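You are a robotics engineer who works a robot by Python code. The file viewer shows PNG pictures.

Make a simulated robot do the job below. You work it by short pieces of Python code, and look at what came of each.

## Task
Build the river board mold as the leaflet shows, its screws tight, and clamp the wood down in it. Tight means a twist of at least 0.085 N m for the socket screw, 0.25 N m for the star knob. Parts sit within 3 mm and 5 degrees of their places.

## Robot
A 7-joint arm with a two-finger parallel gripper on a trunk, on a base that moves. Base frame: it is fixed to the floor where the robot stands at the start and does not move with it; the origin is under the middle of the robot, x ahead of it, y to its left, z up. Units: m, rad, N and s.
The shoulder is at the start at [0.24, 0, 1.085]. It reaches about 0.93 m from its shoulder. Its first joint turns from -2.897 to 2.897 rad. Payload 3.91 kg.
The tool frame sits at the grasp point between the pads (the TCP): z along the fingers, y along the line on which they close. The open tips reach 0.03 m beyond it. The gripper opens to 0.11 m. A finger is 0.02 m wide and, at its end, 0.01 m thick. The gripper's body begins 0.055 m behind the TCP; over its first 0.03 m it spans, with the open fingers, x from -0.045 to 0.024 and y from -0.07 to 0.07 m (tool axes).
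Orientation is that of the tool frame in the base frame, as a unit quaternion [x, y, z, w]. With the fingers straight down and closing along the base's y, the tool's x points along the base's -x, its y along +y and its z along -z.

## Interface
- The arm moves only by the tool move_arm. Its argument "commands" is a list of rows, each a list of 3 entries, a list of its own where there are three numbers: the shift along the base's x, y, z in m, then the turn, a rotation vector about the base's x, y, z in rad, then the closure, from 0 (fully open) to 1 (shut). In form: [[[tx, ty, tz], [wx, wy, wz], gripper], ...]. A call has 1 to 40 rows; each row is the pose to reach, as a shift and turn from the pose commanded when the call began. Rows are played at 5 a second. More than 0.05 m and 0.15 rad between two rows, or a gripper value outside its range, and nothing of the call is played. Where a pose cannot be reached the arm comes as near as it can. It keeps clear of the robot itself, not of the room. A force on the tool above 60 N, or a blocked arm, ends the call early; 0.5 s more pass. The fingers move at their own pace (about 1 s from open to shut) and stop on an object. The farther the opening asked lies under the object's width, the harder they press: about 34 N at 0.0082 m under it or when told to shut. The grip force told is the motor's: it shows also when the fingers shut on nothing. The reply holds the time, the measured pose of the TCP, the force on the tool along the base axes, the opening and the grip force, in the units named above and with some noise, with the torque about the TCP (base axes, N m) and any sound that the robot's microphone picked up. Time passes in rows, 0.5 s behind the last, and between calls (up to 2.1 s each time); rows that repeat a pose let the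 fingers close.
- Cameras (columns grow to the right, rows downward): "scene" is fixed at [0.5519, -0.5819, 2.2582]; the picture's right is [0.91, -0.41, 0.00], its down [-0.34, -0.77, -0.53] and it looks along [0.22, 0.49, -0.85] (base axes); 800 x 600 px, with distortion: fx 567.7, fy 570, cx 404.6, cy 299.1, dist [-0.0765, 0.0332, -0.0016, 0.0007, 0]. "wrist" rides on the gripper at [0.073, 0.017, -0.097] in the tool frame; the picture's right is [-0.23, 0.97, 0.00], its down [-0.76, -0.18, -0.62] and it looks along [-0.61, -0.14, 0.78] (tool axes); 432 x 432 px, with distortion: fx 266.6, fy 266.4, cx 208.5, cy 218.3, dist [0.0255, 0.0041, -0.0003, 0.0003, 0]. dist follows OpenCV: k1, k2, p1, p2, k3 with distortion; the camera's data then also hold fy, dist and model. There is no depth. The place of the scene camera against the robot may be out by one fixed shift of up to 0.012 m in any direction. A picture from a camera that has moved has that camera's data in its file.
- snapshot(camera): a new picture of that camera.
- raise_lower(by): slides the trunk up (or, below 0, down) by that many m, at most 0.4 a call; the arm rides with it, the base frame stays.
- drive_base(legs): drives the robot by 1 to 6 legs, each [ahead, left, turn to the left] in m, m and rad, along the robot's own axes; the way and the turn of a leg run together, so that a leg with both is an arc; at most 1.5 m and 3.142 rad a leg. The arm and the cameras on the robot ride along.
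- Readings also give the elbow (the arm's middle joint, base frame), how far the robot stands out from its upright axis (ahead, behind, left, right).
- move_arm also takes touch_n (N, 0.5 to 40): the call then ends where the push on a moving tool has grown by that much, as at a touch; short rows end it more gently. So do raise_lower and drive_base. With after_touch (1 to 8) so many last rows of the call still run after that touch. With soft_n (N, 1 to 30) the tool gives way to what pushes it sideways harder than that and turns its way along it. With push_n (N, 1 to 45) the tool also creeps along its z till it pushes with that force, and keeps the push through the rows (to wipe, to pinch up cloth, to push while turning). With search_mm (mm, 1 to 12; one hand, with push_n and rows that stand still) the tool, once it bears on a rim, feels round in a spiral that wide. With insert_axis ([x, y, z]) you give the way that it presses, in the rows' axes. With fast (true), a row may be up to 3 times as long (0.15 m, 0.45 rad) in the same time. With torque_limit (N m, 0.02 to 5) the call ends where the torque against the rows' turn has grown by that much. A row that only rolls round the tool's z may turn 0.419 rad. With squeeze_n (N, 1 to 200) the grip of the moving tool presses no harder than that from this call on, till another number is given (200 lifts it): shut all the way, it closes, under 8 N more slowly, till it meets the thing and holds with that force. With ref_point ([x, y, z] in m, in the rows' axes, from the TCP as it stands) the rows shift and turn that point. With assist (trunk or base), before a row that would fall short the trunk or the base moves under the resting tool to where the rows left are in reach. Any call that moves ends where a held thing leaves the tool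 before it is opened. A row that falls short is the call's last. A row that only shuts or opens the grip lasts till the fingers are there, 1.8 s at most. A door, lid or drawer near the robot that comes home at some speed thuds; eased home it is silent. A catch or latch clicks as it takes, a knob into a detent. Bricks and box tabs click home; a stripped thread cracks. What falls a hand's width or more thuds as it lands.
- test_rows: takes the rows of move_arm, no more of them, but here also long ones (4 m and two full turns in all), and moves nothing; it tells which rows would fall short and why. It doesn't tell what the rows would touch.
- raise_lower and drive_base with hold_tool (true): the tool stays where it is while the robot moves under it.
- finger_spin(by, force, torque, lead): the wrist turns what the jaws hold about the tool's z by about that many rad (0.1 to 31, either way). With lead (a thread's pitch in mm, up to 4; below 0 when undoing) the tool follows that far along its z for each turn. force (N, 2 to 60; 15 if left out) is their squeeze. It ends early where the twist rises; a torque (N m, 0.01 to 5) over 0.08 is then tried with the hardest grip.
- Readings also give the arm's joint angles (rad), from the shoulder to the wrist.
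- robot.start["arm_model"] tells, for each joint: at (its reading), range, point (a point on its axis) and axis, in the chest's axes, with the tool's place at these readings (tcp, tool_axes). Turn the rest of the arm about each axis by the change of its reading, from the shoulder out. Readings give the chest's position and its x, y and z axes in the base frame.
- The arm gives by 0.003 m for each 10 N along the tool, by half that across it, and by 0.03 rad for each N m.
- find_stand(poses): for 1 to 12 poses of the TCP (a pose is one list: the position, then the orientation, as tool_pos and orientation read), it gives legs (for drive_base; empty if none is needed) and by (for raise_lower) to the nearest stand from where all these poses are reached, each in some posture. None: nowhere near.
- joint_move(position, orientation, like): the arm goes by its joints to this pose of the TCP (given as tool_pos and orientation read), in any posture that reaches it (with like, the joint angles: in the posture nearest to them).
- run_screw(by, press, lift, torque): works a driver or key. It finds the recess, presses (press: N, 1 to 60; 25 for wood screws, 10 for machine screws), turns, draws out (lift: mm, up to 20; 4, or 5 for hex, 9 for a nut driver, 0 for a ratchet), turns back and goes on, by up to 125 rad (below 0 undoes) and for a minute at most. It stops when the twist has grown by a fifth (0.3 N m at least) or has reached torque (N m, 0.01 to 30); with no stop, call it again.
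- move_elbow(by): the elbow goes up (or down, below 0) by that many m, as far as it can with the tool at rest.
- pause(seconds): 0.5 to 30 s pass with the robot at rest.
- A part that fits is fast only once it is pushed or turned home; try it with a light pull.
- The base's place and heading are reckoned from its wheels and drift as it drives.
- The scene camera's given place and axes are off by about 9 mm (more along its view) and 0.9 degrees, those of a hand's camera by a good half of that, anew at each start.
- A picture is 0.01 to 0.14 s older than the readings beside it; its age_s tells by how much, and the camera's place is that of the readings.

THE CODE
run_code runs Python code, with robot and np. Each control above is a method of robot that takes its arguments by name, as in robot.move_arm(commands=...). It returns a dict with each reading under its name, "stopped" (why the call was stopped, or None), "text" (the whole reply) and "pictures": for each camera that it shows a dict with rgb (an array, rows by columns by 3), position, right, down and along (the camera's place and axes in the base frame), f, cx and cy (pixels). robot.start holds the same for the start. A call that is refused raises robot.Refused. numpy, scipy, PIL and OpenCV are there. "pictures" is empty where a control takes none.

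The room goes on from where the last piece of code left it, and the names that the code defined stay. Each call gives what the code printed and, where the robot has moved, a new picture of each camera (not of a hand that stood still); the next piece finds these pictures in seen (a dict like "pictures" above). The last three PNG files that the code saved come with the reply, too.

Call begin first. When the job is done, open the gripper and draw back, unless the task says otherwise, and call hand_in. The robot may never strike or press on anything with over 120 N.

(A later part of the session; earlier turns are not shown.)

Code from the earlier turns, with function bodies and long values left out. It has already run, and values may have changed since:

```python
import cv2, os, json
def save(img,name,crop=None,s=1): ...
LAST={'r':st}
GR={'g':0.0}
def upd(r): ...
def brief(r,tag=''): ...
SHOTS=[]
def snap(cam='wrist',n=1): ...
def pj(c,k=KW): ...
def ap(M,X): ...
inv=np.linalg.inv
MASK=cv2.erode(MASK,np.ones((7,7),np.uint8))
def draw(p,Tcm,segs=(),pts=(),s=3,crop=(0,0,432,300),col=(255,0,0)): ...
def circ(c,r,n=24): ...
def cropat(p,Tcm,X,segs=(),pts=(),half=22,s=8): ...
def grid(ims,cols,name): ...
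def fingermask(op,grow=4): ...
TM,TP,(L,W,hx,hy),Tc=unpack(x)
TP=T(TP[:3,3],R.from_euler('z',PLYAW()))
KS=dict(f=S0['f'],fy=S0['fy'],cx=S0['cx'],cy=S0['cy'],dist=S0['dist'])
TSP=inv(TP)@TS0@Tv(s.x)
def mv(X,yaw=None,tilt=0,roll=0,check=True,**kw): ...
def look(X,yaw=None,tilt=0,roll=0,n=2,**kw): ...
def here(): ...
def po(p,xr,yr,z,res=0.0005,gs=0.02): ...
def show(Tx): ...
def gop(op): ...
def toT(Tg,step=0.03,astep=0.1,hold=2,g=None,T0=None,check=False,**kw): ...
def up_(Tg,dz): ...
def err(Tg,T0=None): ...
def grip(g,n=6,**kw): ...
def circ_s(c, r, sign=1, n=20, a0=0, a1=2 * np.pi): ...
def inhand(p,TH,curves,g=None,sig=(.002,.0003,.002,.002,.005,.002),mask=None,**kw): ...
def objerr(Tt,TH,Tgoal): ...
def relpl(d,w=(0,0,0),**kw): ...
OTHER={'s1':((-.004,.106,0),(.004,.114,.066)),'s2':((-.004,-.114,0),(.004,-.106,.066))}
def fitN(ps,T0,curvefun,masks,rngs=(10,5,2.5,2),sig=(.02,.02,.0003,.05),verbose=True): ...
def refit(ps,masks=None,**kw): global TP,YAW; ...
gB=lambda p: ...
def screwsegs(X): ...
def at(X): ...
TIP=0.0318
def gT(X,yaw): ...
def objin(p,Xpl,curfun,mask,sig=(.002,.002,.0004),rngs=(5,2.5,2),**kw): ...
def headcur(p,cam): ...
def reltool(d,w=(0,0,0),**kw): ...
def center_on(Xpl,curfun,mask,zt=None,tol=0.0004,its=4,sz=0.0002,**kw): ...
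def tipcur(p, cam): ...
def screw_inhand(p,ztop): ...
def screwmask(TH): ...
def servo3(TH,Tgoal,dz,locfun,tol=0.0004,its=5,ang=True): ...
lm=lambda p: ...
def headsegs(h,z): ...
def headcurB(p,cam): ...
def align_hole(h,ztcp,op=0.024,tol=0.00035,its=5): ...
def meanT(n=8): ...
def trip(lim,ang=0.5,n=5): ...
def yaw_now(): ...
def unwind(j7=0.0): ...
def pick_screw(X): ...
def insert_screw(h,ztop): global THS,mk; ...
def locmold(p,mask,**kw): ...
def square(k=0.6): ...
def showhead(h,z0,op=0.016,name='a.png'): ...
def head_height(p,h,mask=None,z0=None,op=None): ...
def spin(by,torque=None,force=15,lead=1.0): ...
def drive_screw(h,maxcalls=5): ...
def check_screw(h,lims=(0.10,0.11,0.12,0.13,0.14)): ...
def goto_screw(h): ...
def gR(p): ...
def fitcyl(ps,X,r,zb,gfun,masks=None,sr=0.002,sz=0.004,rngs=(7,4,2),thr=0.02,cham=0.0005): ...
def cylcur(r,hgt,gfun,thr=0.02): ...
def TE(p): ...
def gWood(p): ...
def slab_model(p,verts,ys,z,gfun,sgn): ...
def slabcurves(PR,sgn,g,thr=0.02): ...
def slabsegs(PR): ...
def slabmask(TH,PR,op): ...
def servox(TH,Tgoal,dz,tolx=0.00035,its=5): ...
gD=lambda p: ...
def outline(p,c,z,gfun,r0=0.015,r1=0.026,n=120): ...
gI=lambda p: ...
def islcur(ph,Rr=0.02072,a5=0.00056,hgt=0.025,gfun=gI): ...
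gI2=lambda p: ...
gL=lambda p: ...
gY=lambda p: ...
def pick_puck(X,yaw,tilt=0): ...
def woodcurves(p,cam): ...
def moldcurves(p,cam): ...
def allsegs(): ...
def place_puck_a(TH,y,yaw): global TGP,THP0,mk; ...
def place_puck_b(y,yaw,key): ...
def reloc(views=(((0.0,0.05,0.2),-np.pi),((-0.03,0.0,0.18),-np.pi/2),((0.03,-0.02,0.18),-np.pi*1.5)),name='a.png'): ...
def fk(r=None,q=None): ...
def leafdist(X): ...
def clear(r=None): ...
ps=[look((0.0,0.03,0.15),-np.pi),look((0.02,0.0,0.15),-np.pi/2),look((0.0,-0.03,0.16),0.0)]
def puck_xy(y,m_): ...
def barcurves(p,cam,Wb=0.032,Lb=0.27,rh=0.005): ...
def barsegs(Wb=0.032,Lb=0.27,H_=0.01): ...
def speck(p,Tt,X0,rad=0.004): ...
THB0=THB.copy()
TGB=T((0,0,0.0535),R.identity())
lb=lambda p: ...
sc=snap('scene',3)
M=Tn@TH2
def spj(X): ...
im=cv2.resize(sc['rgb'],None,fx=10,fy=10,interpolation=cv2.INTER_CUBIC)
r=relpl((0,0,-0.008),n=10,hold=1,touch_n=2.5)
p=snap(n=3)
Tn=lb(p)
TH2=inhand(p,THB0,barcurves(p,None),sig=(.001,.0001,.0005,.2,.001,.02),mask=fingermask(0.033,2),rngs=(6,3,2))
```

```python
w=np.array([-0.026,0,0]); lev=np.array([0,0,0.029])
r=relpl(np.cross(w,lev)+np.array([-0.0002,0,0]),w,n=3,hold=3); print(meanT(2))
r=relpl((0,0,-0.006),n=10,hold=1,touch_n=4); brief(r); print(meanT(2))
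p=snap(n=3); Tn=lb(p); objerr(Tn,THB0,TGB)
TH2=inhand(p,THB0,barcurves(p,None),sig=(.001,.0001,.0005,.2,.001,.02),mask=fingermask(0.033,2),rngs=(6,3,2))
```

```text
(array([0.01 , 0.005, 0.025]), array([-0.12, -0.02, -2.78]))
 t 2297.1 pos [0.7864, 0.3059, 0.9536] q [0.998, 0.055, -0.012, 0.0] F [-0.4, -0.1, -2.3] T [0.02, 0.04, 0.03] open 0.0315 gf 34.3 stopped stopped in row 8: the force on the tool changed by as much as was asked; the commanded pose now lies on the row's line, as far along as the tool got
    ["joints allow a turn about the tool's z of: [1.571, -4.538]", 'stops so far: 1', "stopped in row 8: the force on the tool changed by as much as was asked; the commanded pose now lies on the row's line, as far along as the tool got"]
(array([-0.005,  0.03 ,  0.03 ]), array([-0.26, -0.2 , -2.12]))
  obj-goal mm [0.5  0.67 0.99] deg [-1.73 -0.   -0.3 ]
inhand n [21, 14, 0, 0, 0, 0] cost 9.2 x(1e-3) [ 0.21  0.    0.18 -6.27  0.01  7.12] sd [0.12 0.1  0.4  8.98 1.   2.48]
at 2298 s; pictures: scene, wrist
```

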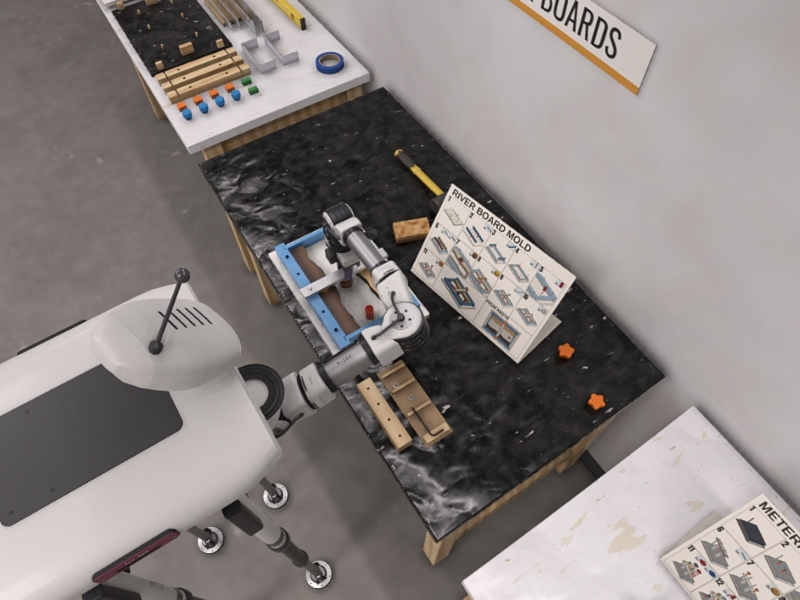

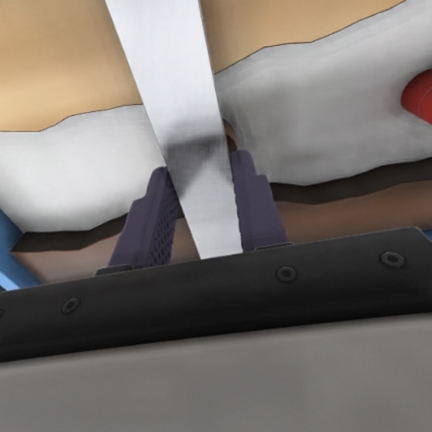

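```python
r=relpl((0,0,-0.001),n=2,hold=3); print(meanT(2))
r=grip(gop(0.05),n=6)
relpl((0,0,0.05),n=4,hold=0)
GR['g']=0.0
OTHER['bar']=((-.0165,-.136,0.041),(.0165,.136,.054))
ps=[look((0.0,0.09,0.16),-np.pi),look((0.02,0.0,0.17),-np.pi/2),look((0.0,-0.08,0.16),0.0),look((0.11,0.0,0.12),-np.pi/2-0.0,tilt=-30) if False else look((0.09,0.0,0.15),-np.pi)]
refit(ps,rngs=(4,2.5,2),sig=(.001,.001,.0003,.002))
for p in ps: p['useTt']=True
TBF=fitN(ps,TP@TGB,lambda p,cam:barcurves(p,cam)[:4],[MASK]*4,rngs=(4,2.5,2),sig=(.002,.002,.002,.01)); show(TBF)
grid([draw(p,inv(p['Tt']@TM)@TBF,barsegs(),s=2) for p in ps],2,'a.png')
```

```text
(array([0.   , 0.065, 0.015]), array([ 0.36,  0.07, -0.44]))
 t 2301.9 pos [0.7856, 0.3036, 0.9538] q [0.998, 0.054, -0.013, 0.0] F [0.5, -0.3, -0.1] T [0.03, -0.04, 0.0] open 0.0504 gf 0.1 stopped None
    ['mean force: [-0.06, -0.06, 0.03]', "joints allow a turn about the tool's z of: [1.571, -4.538]", 'stops so far: 1']
Traceback (most recent call last):
  File "code155", line 6, in <module>
    ps=[look((0.0,0.09,0.16),-np.pi),look((0.02,0.0,0.17),-np.pi/2),look((0.0,-0.08,0.16),0.0),look((0.11,0.0,0.12),-np.pi/2-0.0,tilt=-30) if False else look((0.09,0.0,0.15),-np.pi)]
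                                                                                                                                                         ~~~~^^^^^^^^^^^^^^^^^^^^^^^^
  File "code24", line 53, in look
    mv(X,yaw,tilt,roll,hold=3,**kw); return snap(n=n)
    ~~^^^^^^^^^^^^^^^^^^^^^^^^^^^^^
  File "code24", line 49, in mv
    if not t.startswith('every'): raise RuntimeError('unreachable %s: %s'%(X,t))
                                  ^^^^^^^^^^^^^^^^^^^^^^^^^^^^^^^^^^^^^^^^^^^^^^
RuntimeError: unreachable (0.09, 0.0, 0.15): would fall short: row 17, 18, 19, 20, 21, 22, 23, 24, 25, 26, 27, 28, 29, 30, 31, 32 (row 17: joint 6, 7 at its end (1 is at the shoulder); short by 0.004 m and 0.052 rad; another posture of the arm reaches the last pose; with assist the robot looks for a place from which the rows are in reach)
at 2312 s; pictures: scene, wrist
```

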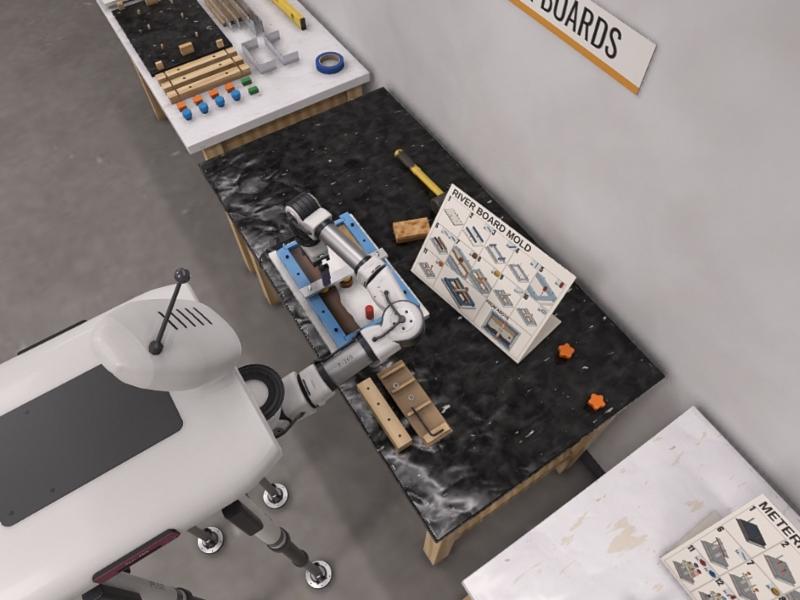

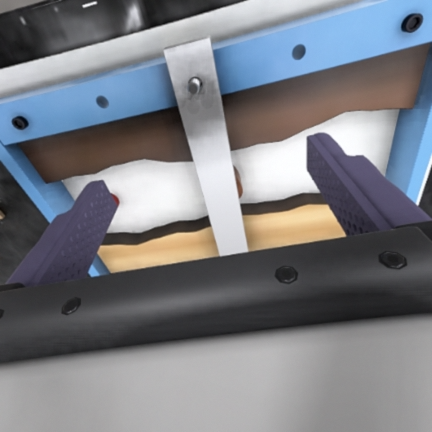

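```python
ps=SHOTS[-3:]
mv((-0.03,-0.02,0.16),-np.pi/2)
sv=look((-0.10,0.0,0.105),-np.pi/2,tilt=-28,n=4)
ps=ps+[sv]
refit(ps,rngs=(4,2.5,2),sig=(.001,.001,.0003,.002))
for p in ps: p['useTt']=True
TBF=fitN(ps[:3],TP@TGB,lambda p,cam:barcurves(p,cam)[:4],[MASK]*3,rngs=(4,2.5,2),sig=(.002,.002,.002,.01)); show(TBF)
grid([draw(p,inv(p['Tt']@TM)@TBF,barsegs(),s=2) for p in ps],2,'a.png')
save(sv['rgb'],'b.png',crop=(0,60,432,260),s=4)
```

```text
fitN n [272, 133, 263, 193] cost 114.3 shift mm [ 0.36  0.15 -0.13] yaw -0.06 sd [0.23 0.23 0.18] 0.03
fitN n [101, 147, 105] cost 26.3 shift mm [ 0.25  0.81 -0.62] yaw -0.37 sd [0.27 0.27 0.38] 0.05
[ 0.25  0.81 52.88] [ 0.    0.   -0.37]
at 2318 s; pictures: scene, wrist, a.png, b.png
```

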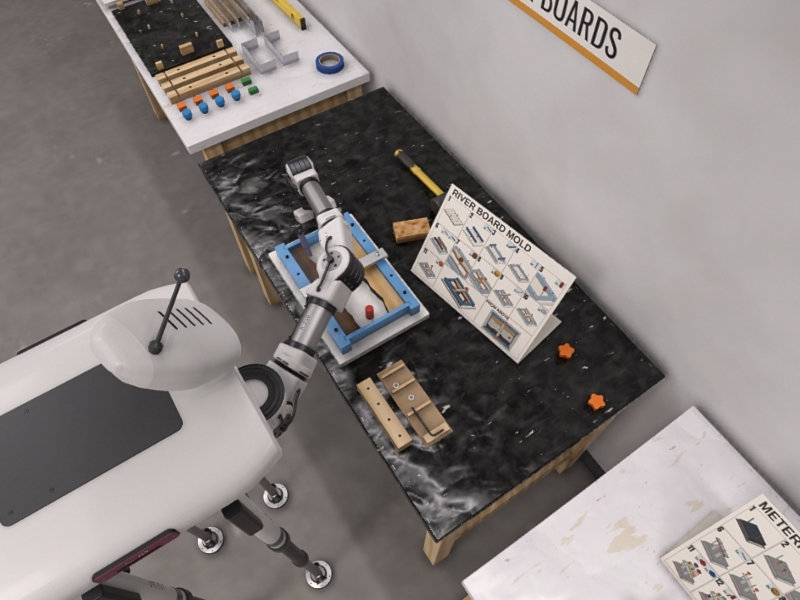

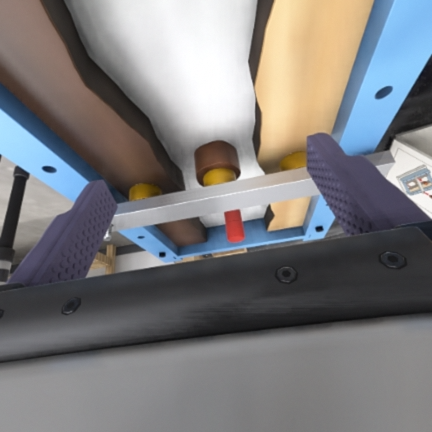

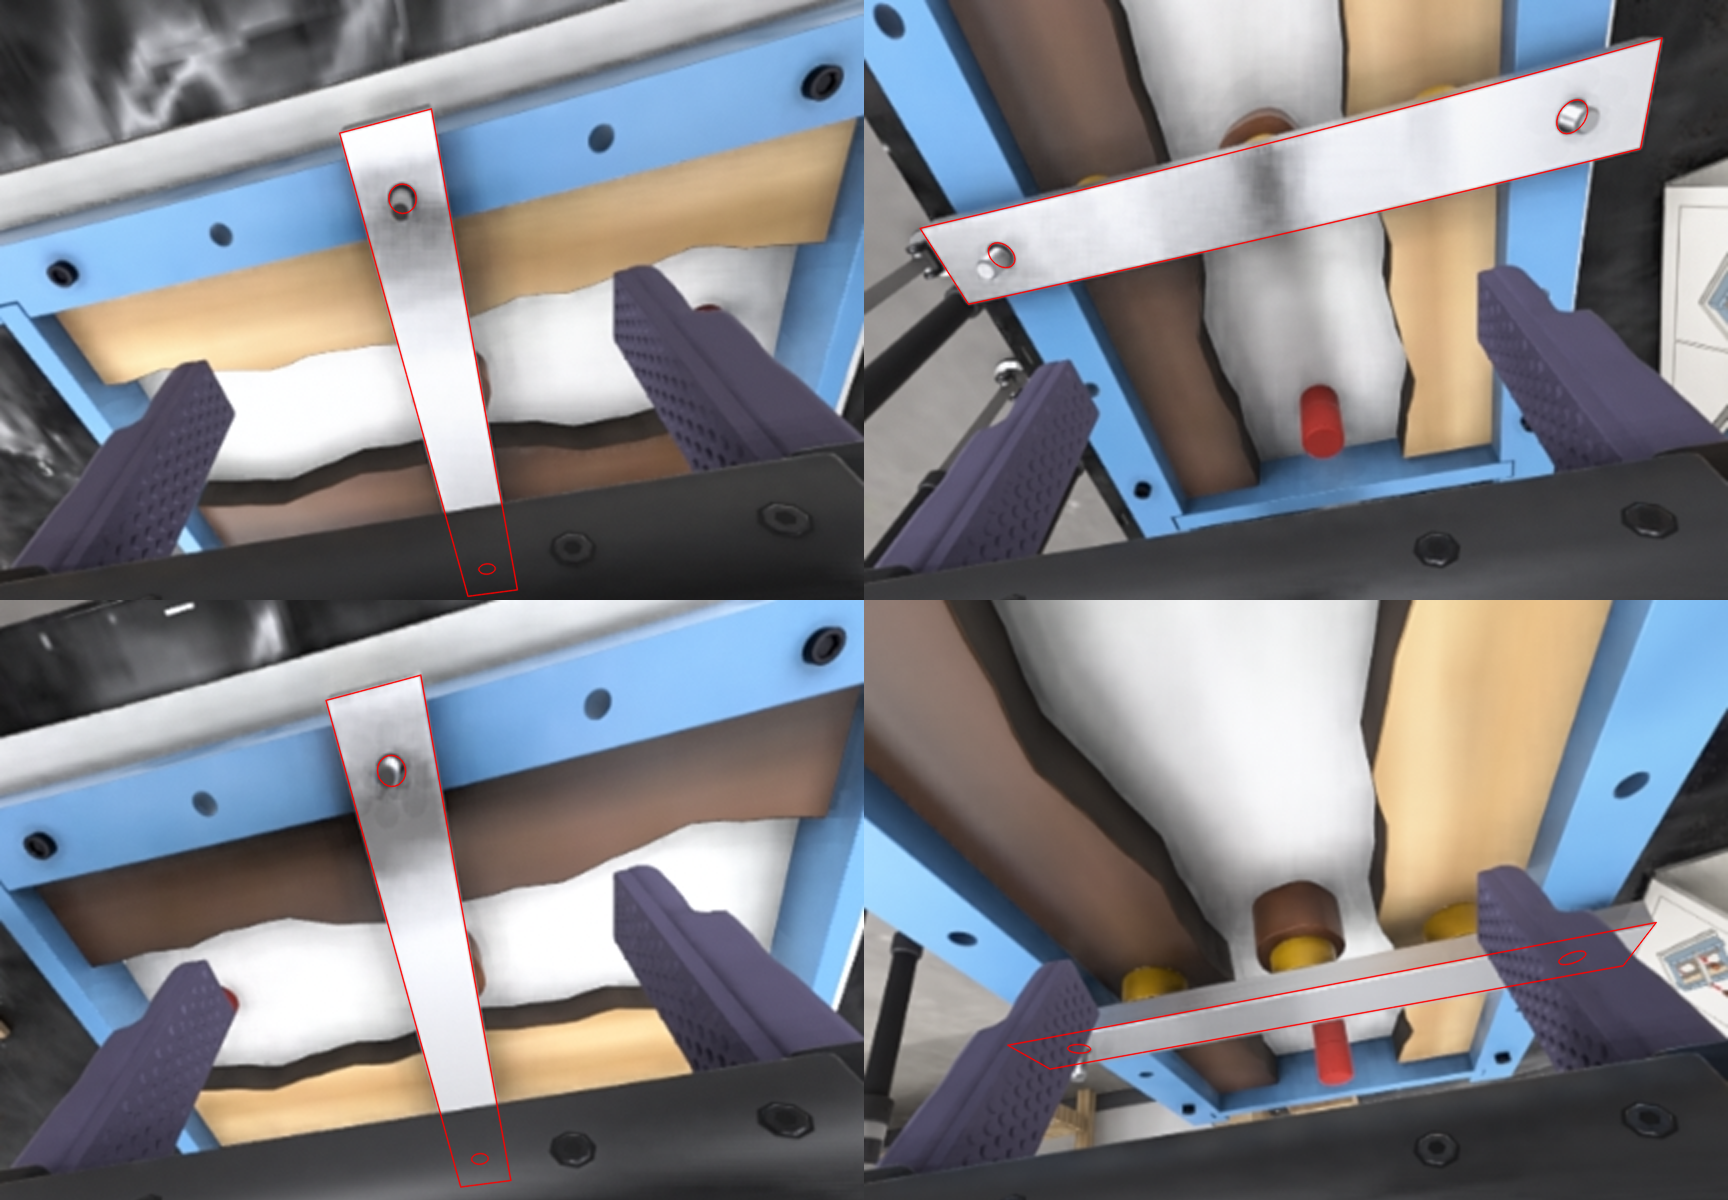

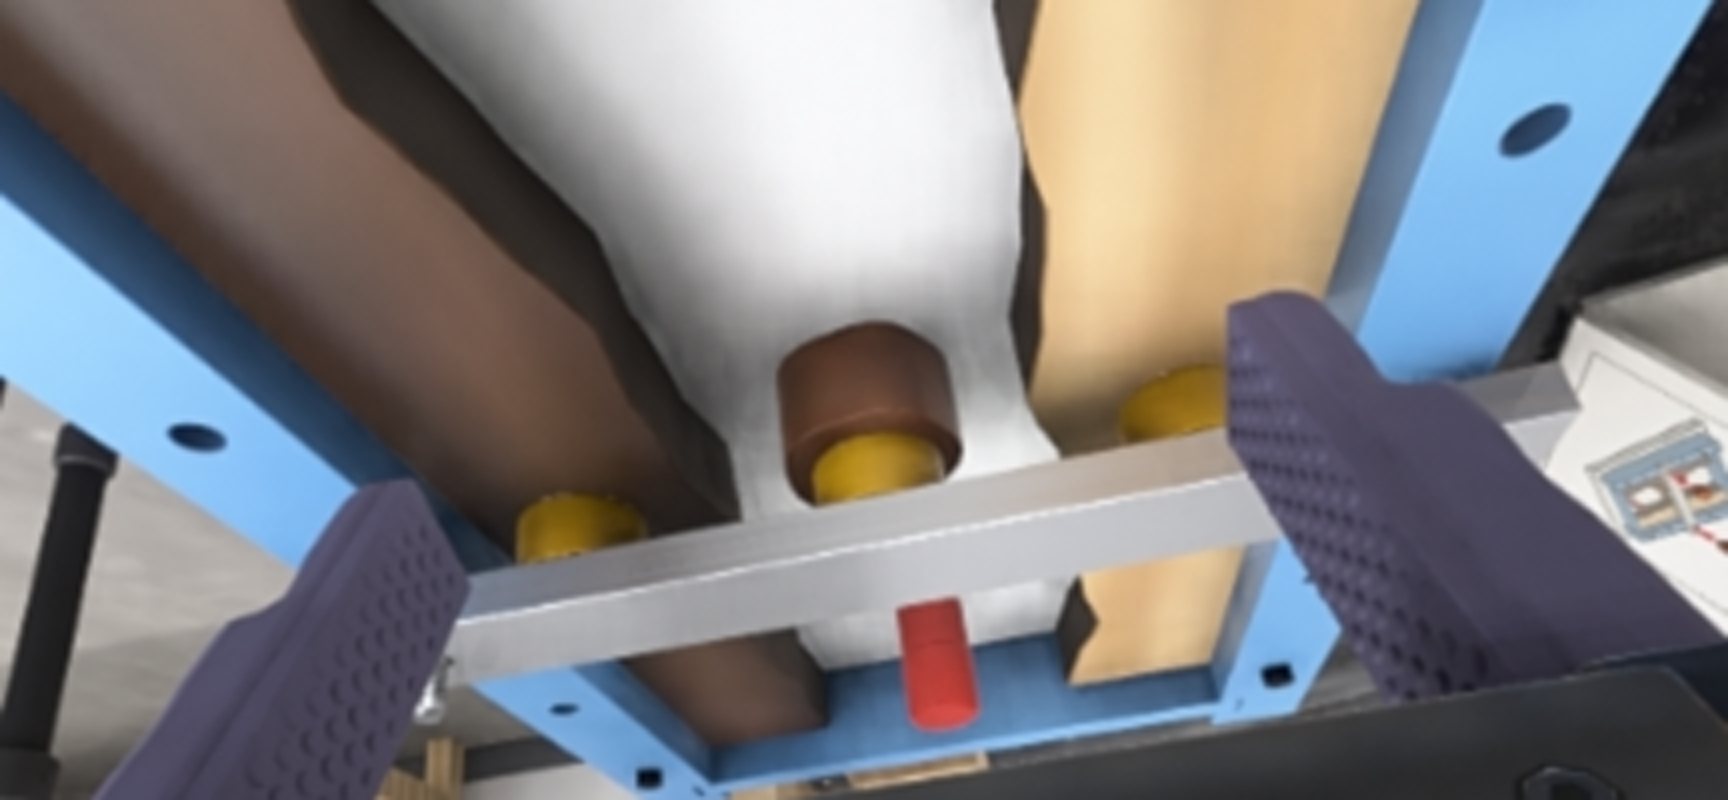

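```python
mv((-0.05,0.0,0.16),-np.pi/2)
mv((0.25,0.0,0.15),-np.pi)
t1=look((0.375,-0.075,0.07),-np.pi)
t2=look((0.375,-0.02,0.05),-np.pi)
t3=look((0.40,-0.05,0.05),-np.pi/2)
print(LAST['r']['joint angles'])
save(np.hstack([p['rgb'][:300] for p in (t1,t2,t3)]),'a.png',s=1.3)
grid([po(p,(0.31,0.45),(-0.10,0.01),-0.014,0.0002,0.01)[:540,:690] for p in (t1,t2,t3)],2,'b.png')
```

```text
[1.412, 1.66, -1.464, 2.365, -1.435, 1.587, -0.6]
at 2330 s; pictures: scene, wrist, a.png, b.png
```

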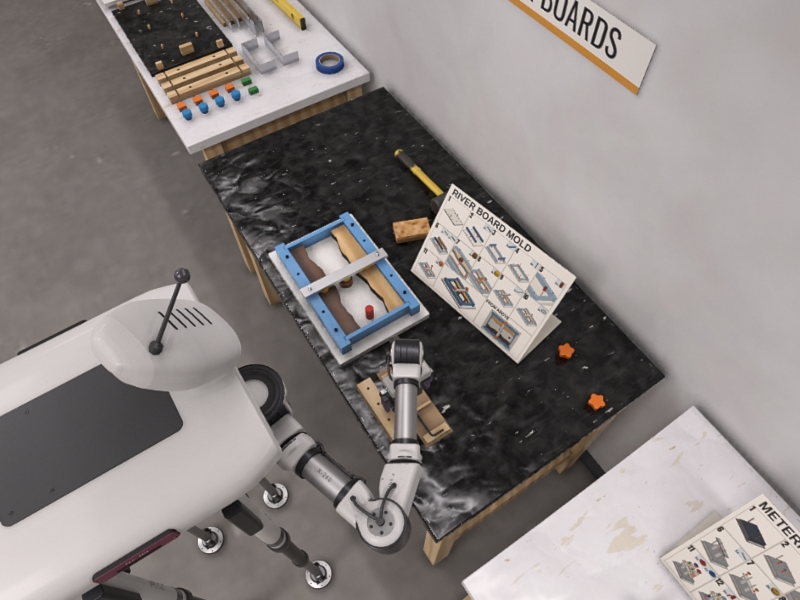

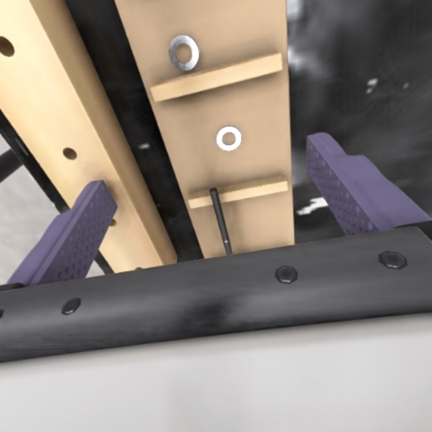

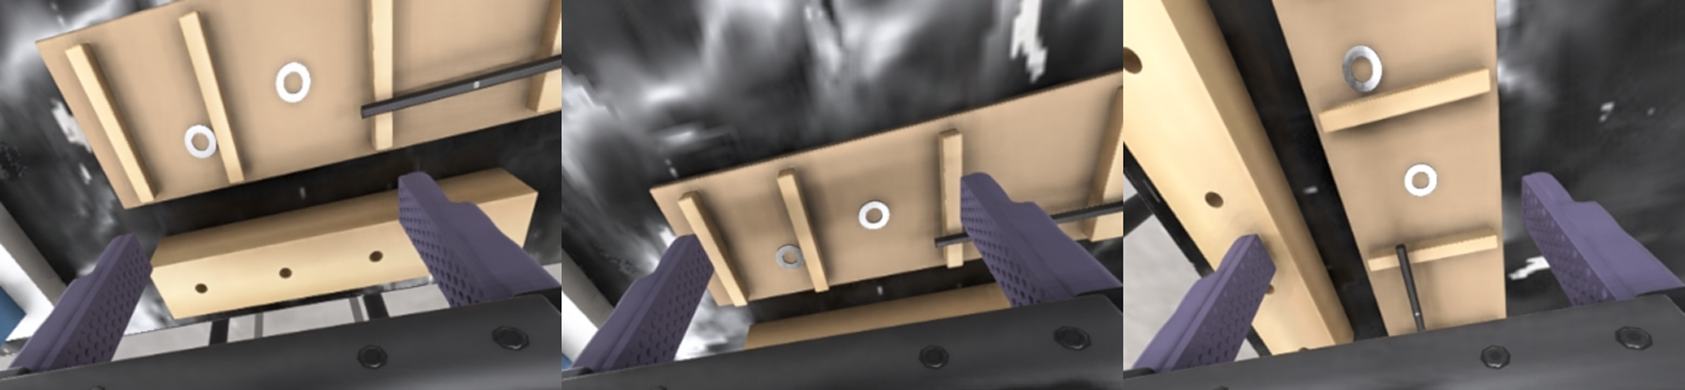

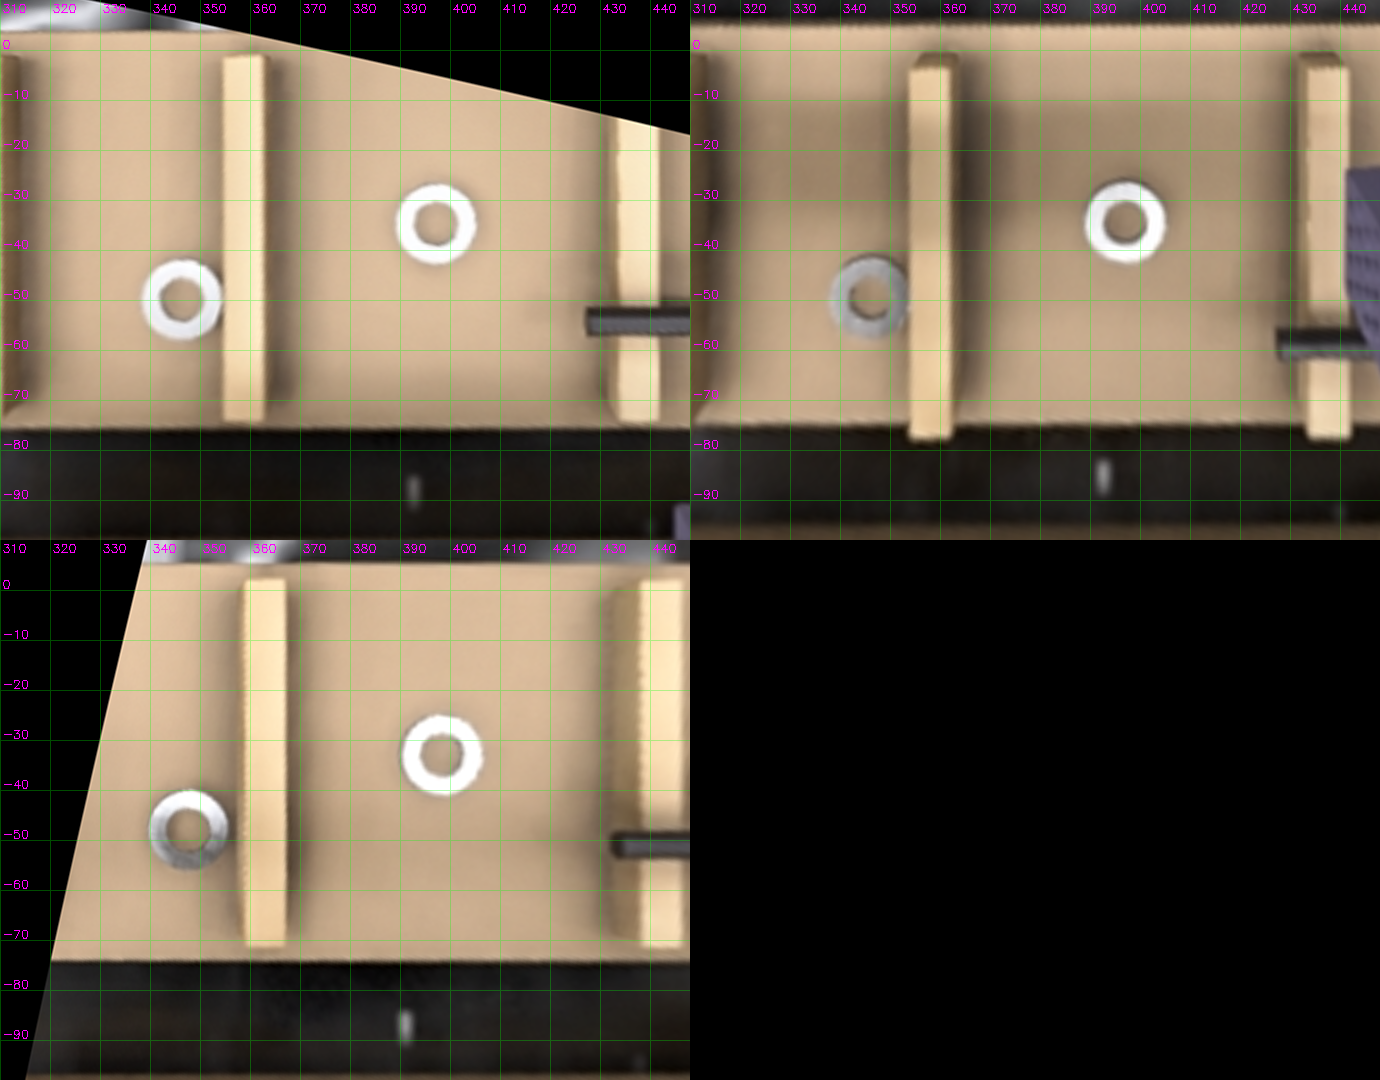

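```python
gWs=lambda p:2*gB(p)
def wcur(p,cam,ro=0.008,ri=0.0043,gfun=None,hw=0.0016):
    g=(gfun or gWs)(p); out=[]
    d=-cam[:2]; a=np.arctan2(d[1],d[0])
    out=[circ_s((0,0,0),ro,1,12,a-np.pi/2,a+np.pi/2),circ_s((0,0,-hw),ro,1,12,a+np.pi/2,a+1.5*np.pi),circ_s((0,0,-hw),ri,-1,8,a-np.pi/2+.3,a+np.pi/2-.3),circ_s((0,0,0),ri,-1,8,a+np.pi/2+.3,a+1.5*np.pi-.3)]
    for c_ in out: c_['g']=g;c_['thr']=0.02
    return out
WA=fitN([t1,t2,t3],at((0.3465,-0.0493,-0.0145)),wcur,[MASK]*3,rngs=(4,2.5,2),sig=(.002,.002,.003,.0001)); show(WA)
WB=fitN([t1,t2,t3],at((0.3975,-0.034,-0.0145)),wcur,[MASK]*3,rngs=(4,2.5,2),sig=(.002,.002,.003,.0001)); show(WB)
XA=ap(inv(TP),WA[:3,3]);XB=ap(inv(TP),WB[:3,3])
Tg=gT((XB[0],XB[1],-0.016+TIP),-np.pi/2)
toT(up_(Tg,0.012),g=gop(0.026),hold=7,step=0.015); grip(gop(0.026),n=3)
m_=fingermask(0.026,2)
p,To=center_on(XB,wcur,m_,tol=0.0005,its=4,sz=0.001)
WSEG=[circ((0,0,0),0.008),circ((0,0,0),0.0043)]
save(cropat(p,inv(TM)@To,(0,0,0),WSEG,half=60,s=6),'a.png')
```

```text
fitN n [40, 40, 40] cost 25.3 shift mm [0.23 0.36 1.44] yaw 0.0 sd [0.27 0.3  0.51] 0.01
[346.73 -48.94 -13.06] [0. 0. 0.]
fitN n [40, 40, 40] cost 16.1 shift mm [-0.03  0.04  0.98] yaw -0.0 sd [0.27 0.29 0.52] 0.01
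[397.47 -33.96 -13.52] [ 0.  0. -0.]
 t 2330.7 pos [0.7872, -0.0946, 0.918] q [0.657, 0.753, -0.026, -0.026] F [0.0, -1.0, -0.5] T [-0.03, 0.04, 0.0] open 0.0731 gf 1.8 stopped stopped in row 4: the force on the tool passed its limit at 73 N (the readings are from after the stop); the commanded pose is now the measured one
    ['mean force: [-19.97, -6.78, 35.53]', "joints allow a turn about the tool's z of: [3.665, -2.269]", 'stops so far: 2, the hardest at 73 N', 'stopped in row 4: the force on the tool passed its limit at 73 N (the readings are from after the stop); the commanded pose is now the measured one']
 t 2332.4 pos [0.7878, -0.0937, 0.9188] q [0.659, 0.751, -0.026, -0.026] F [0.0, 0.0, -0.1] T [0.03, 0.0, -0.01] open 0.026 gf 0.2 stopped None
    ['mean force: [0.57, 0.18, -0.07]', "joints allow a turn about the tool's z of: [3.665, -2.269]", 'stops so far: 2, the hardest at 73 N']
  in tool mm [-1.59 12.41 52.97] plate [398.6 -32.9 -14.2] tilt [-0.18 -4.15]
  in tool mm [ 0.04  0.09 52.78] plate [398.  -33.6 -13.7] tilt [-0.18 -4.23]
at 2333 s; hardest force stop 73 N; pictures: scene, wrist, a.png
```

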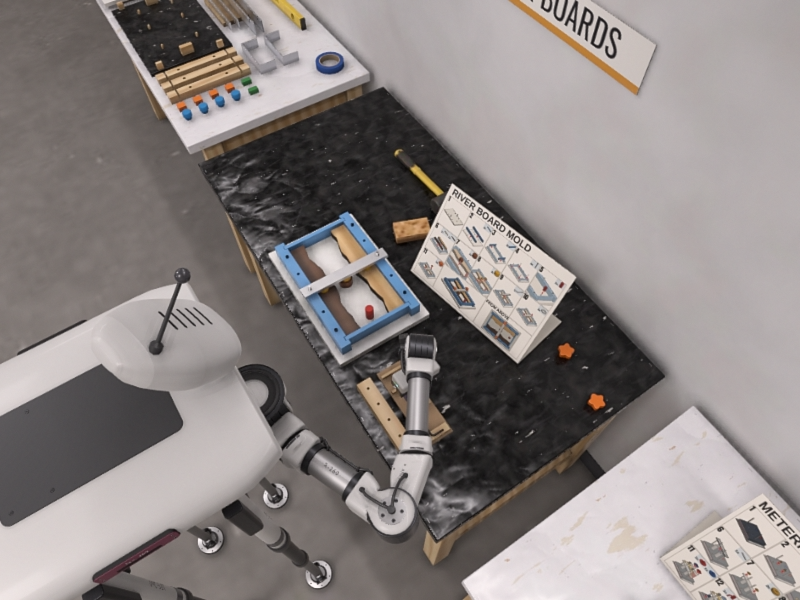

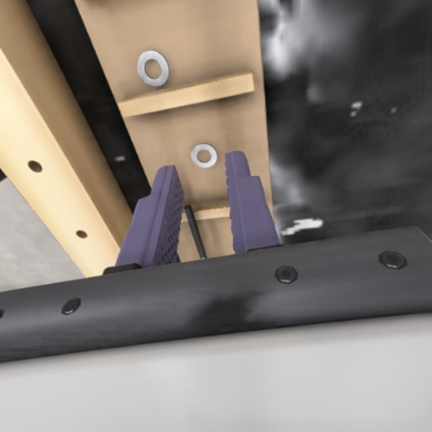

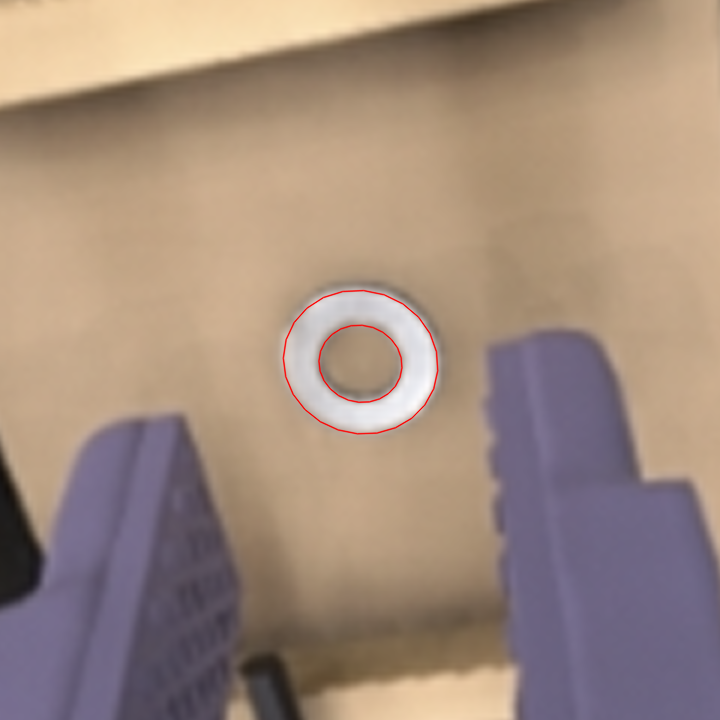

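```python
relpl((0,0,0.02),hold=0)
t4=look((0.40,-0.05,0.06),-np.pi/2,touch_n=6)
print(LAST['r']['joint angles'])
grid([po(p,(0.30,0.48),(-0.17,0.02),0.008,0.0003,0.01)[:630,:600] for p in (t3,t4)],2,'a.png')
grid([po(p,(0.30,0.48),(-0.17,0.02),-0.014,0.0003,0.01)[:630,:600] for p in (t3,t4)],2,'b.png')
```

```text
[1.412, 1.67, -1.443, 2.356, -1.408, 1.588, -0.609]
at 2335 s; pictures: scene, wrist, a.png, b.png
```

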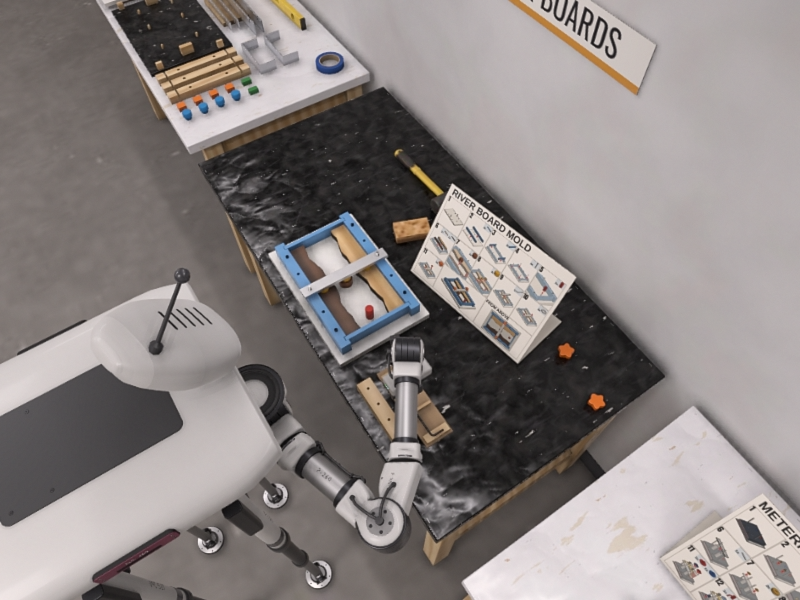

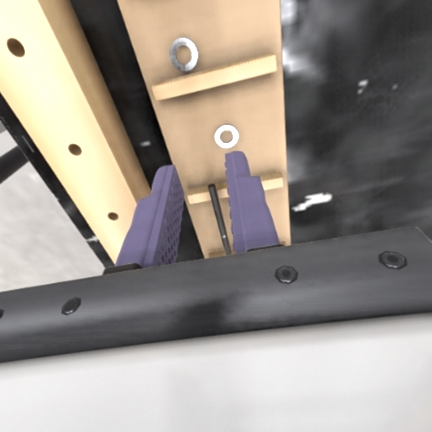

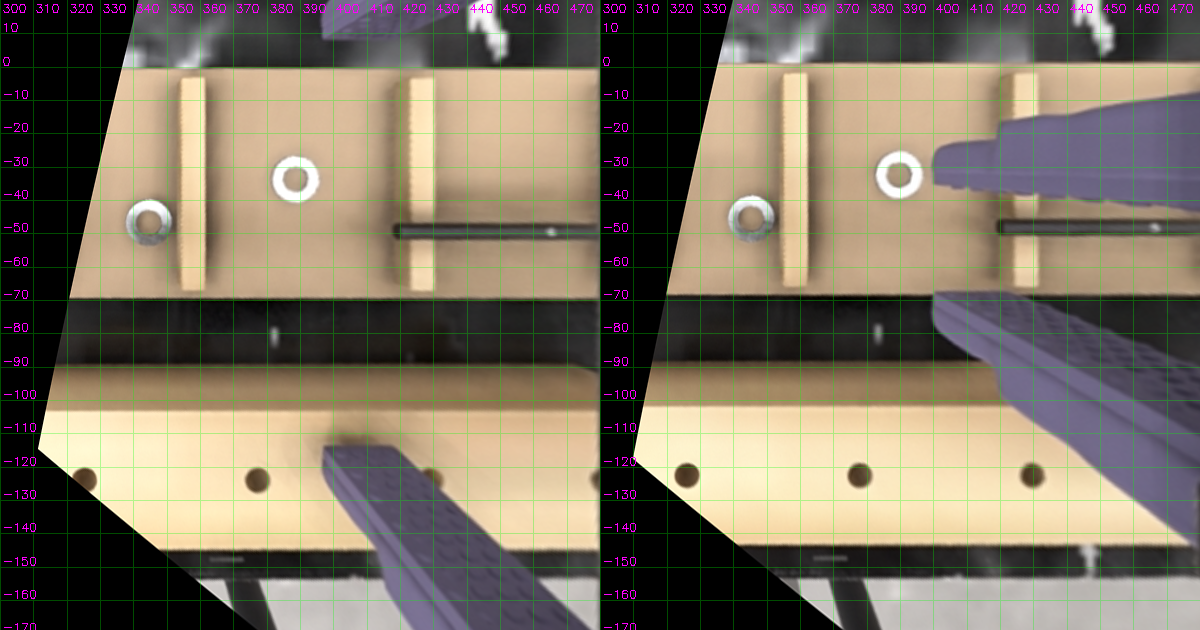

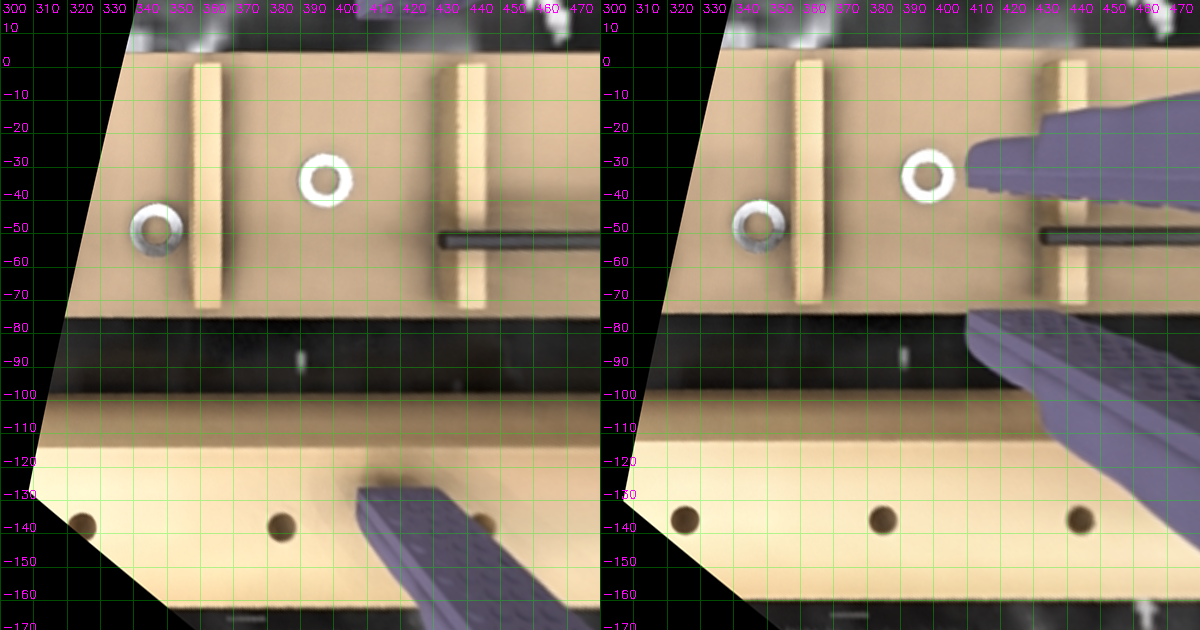

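```python
Tg=gT((XB[0],XB[1],-0.015+TIP),-np.pi/2)
r=toT(up_(Tg,0.008),hold=2,step=0.012,touch_n=4); err(up_(Tg,0.008))
square(0.7)
p,To=center_on(XB,wcur,m_,tol=0.0005,its=4,sz=0.001)
r=relpl((0,0,-0.011),n=14,hold=1,touch_n=2.5); brief(r); print(meanT(2),here())
p=snap(n=3); To=objin(p,XB,wcur,m_,sig=(.002,.002,.001)); print(To[:3,3], np.degrees((inv(TP)@TE(p))[:2,2]))
save(cropat(p,inv(TM)@To,(0,0,0),WSEG,half=45,s=8),'a.png')
```

```text
err mm [-0.45 -1.48  1.01] deg [ 0.    0.11 -0.22]
  in tool mm [-1.5   1.55 39.58] plate [398.4 -34.  -13.9] tilt [-0.12 -0.05]
  in tool mm [-0.47 -0.09 39.68] plate [398.1 -33.1 -13.8] tilt [-0.12 -0.05]
 t 2342.1 pos [0.796, -0.0961, 0.8964] q [0.667, 0.745, 0.001, -0.001] F [-0.8, 1.0, -1.1] T [0.0, 0.01, 0.02] open 0.026 gf 0.0 stopped stopped in row 14: the force on the tool changed by as much as was asked; the commanded pose now lies on the row's line, as far along as the tool got
    ["joints allow a turn about the tool's z of: [3.665, -2.269]", 'stops so far: 2, the hardest at 73 N', "stopped in row 14: the force on the tool changed by as much as was asked; the commanded pose now lies on the row's line, as far along as the tool got"]
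(array([-0.015, -0.01 , -0.02 ]), array([-0.29, -0.05,  0.09])) [ 0.3999 -0.0341  0.0171]
obj n [12, 11, 8, 8] cost 6.0 x(1e-3) [ 1.28 -0.04  0.02] sd [0.29 0.1  0.55]
[0.0001 0.0002 0.031 ] [-0.1618 -0.0917]
at 2343 s; pictures: scene, wrist, a.png
```

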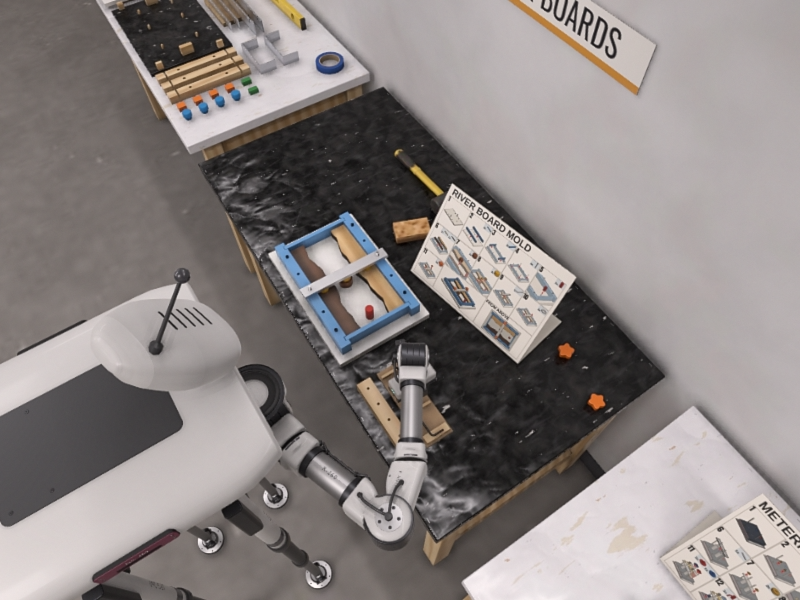

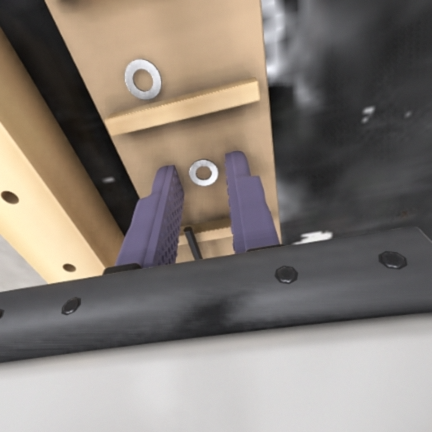

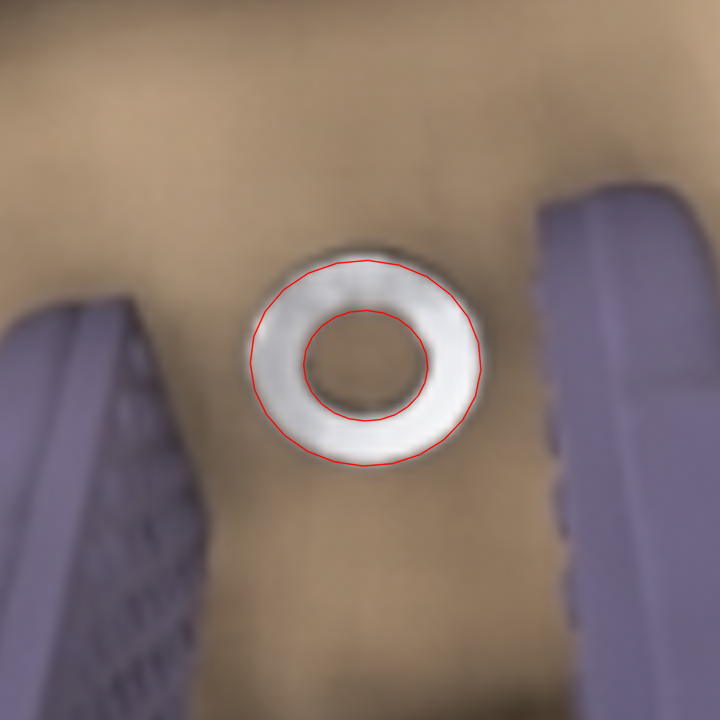

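```python
r=upd(robot.move_arm(commands=[[[0,0,0],[0,0,0],GR['g']]]*6,push_n=2)); brief(r); print(meanT(2),here())
p0=snap(n=2); To=objin(p0,XB,wcur,m_,sig=(.002,.002,.001)); print(To[:3,3])
r=grip(1.0,n=7,squeeze_n=12); op=r['opening']
p1=snap(n=2)
r=relpl((0,0,0.012),n=4,hold=2); brief(r)
p=snap(n=3)
grid([cropat(q,inv(TM)@To,(0,0,0),[],half=35,s=7) for q in(p0,p1,p)],3,'a.png')
```

```text
t 2344.7 pos [0.7956, -0.0965, 0.8965] q [0.667, 0.745, 0.001, -0.001] F [-0.6, 0.2, 0.3] T [0.0, 0.01, 0.02] open 0.026 gf 0.1 stopped None
    ['mean force: [0.32, 1.14, 2.29]', "joints allow a turn about the tool's z of: [3.665, -2.269]", 'stops so far: 2, the hardest at 73 N']
(array([ 0.005, -0.025, -0.005]), array([-0.05,  0.1 ,  0.07])) [ 0.4001 -0.0345  0.0171]
obj n [11, 10, 8, 8] cost 5.7 x(1e-3) [ 1.35 -0.08 -0.18] sd [0.29 0.1  0.55]
[0.0002 0.0006 0.0312]
 t 2348.2 pos [0.7944, -0.095, 0.8956] q [0.667, 0.745, 0.001, 0.0] F [-0.4, 0.5, 0.4] T [0.04, 0.03, -0.02] open 0.0146 gf 10.3 stopped None
    ['mean force: [0.07, -0.07, 0.36]', "joints allow a turn about the tool's z of: [3.665, -2.269]", 'stops so far: 2, the hardest at 73 N']
 t 2349.5 pos [0.7952, -0.0954, 0.9081] q [0.667, 0.745, 0.001, 0.0] F [0.4, 0.0, 0.0] T [-0.01, 0.02, -0.01] open 0.0146 gf 10.0 stopped None
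    ['mean force: [0.3, -0.05, 0.09]', "joints allow a turn about the tool's z of: [3.665, -2.269]", 'stops so far: 2, the hardest at 73 N']
at 2350 s; pictures: scene, wrist, a.png
```

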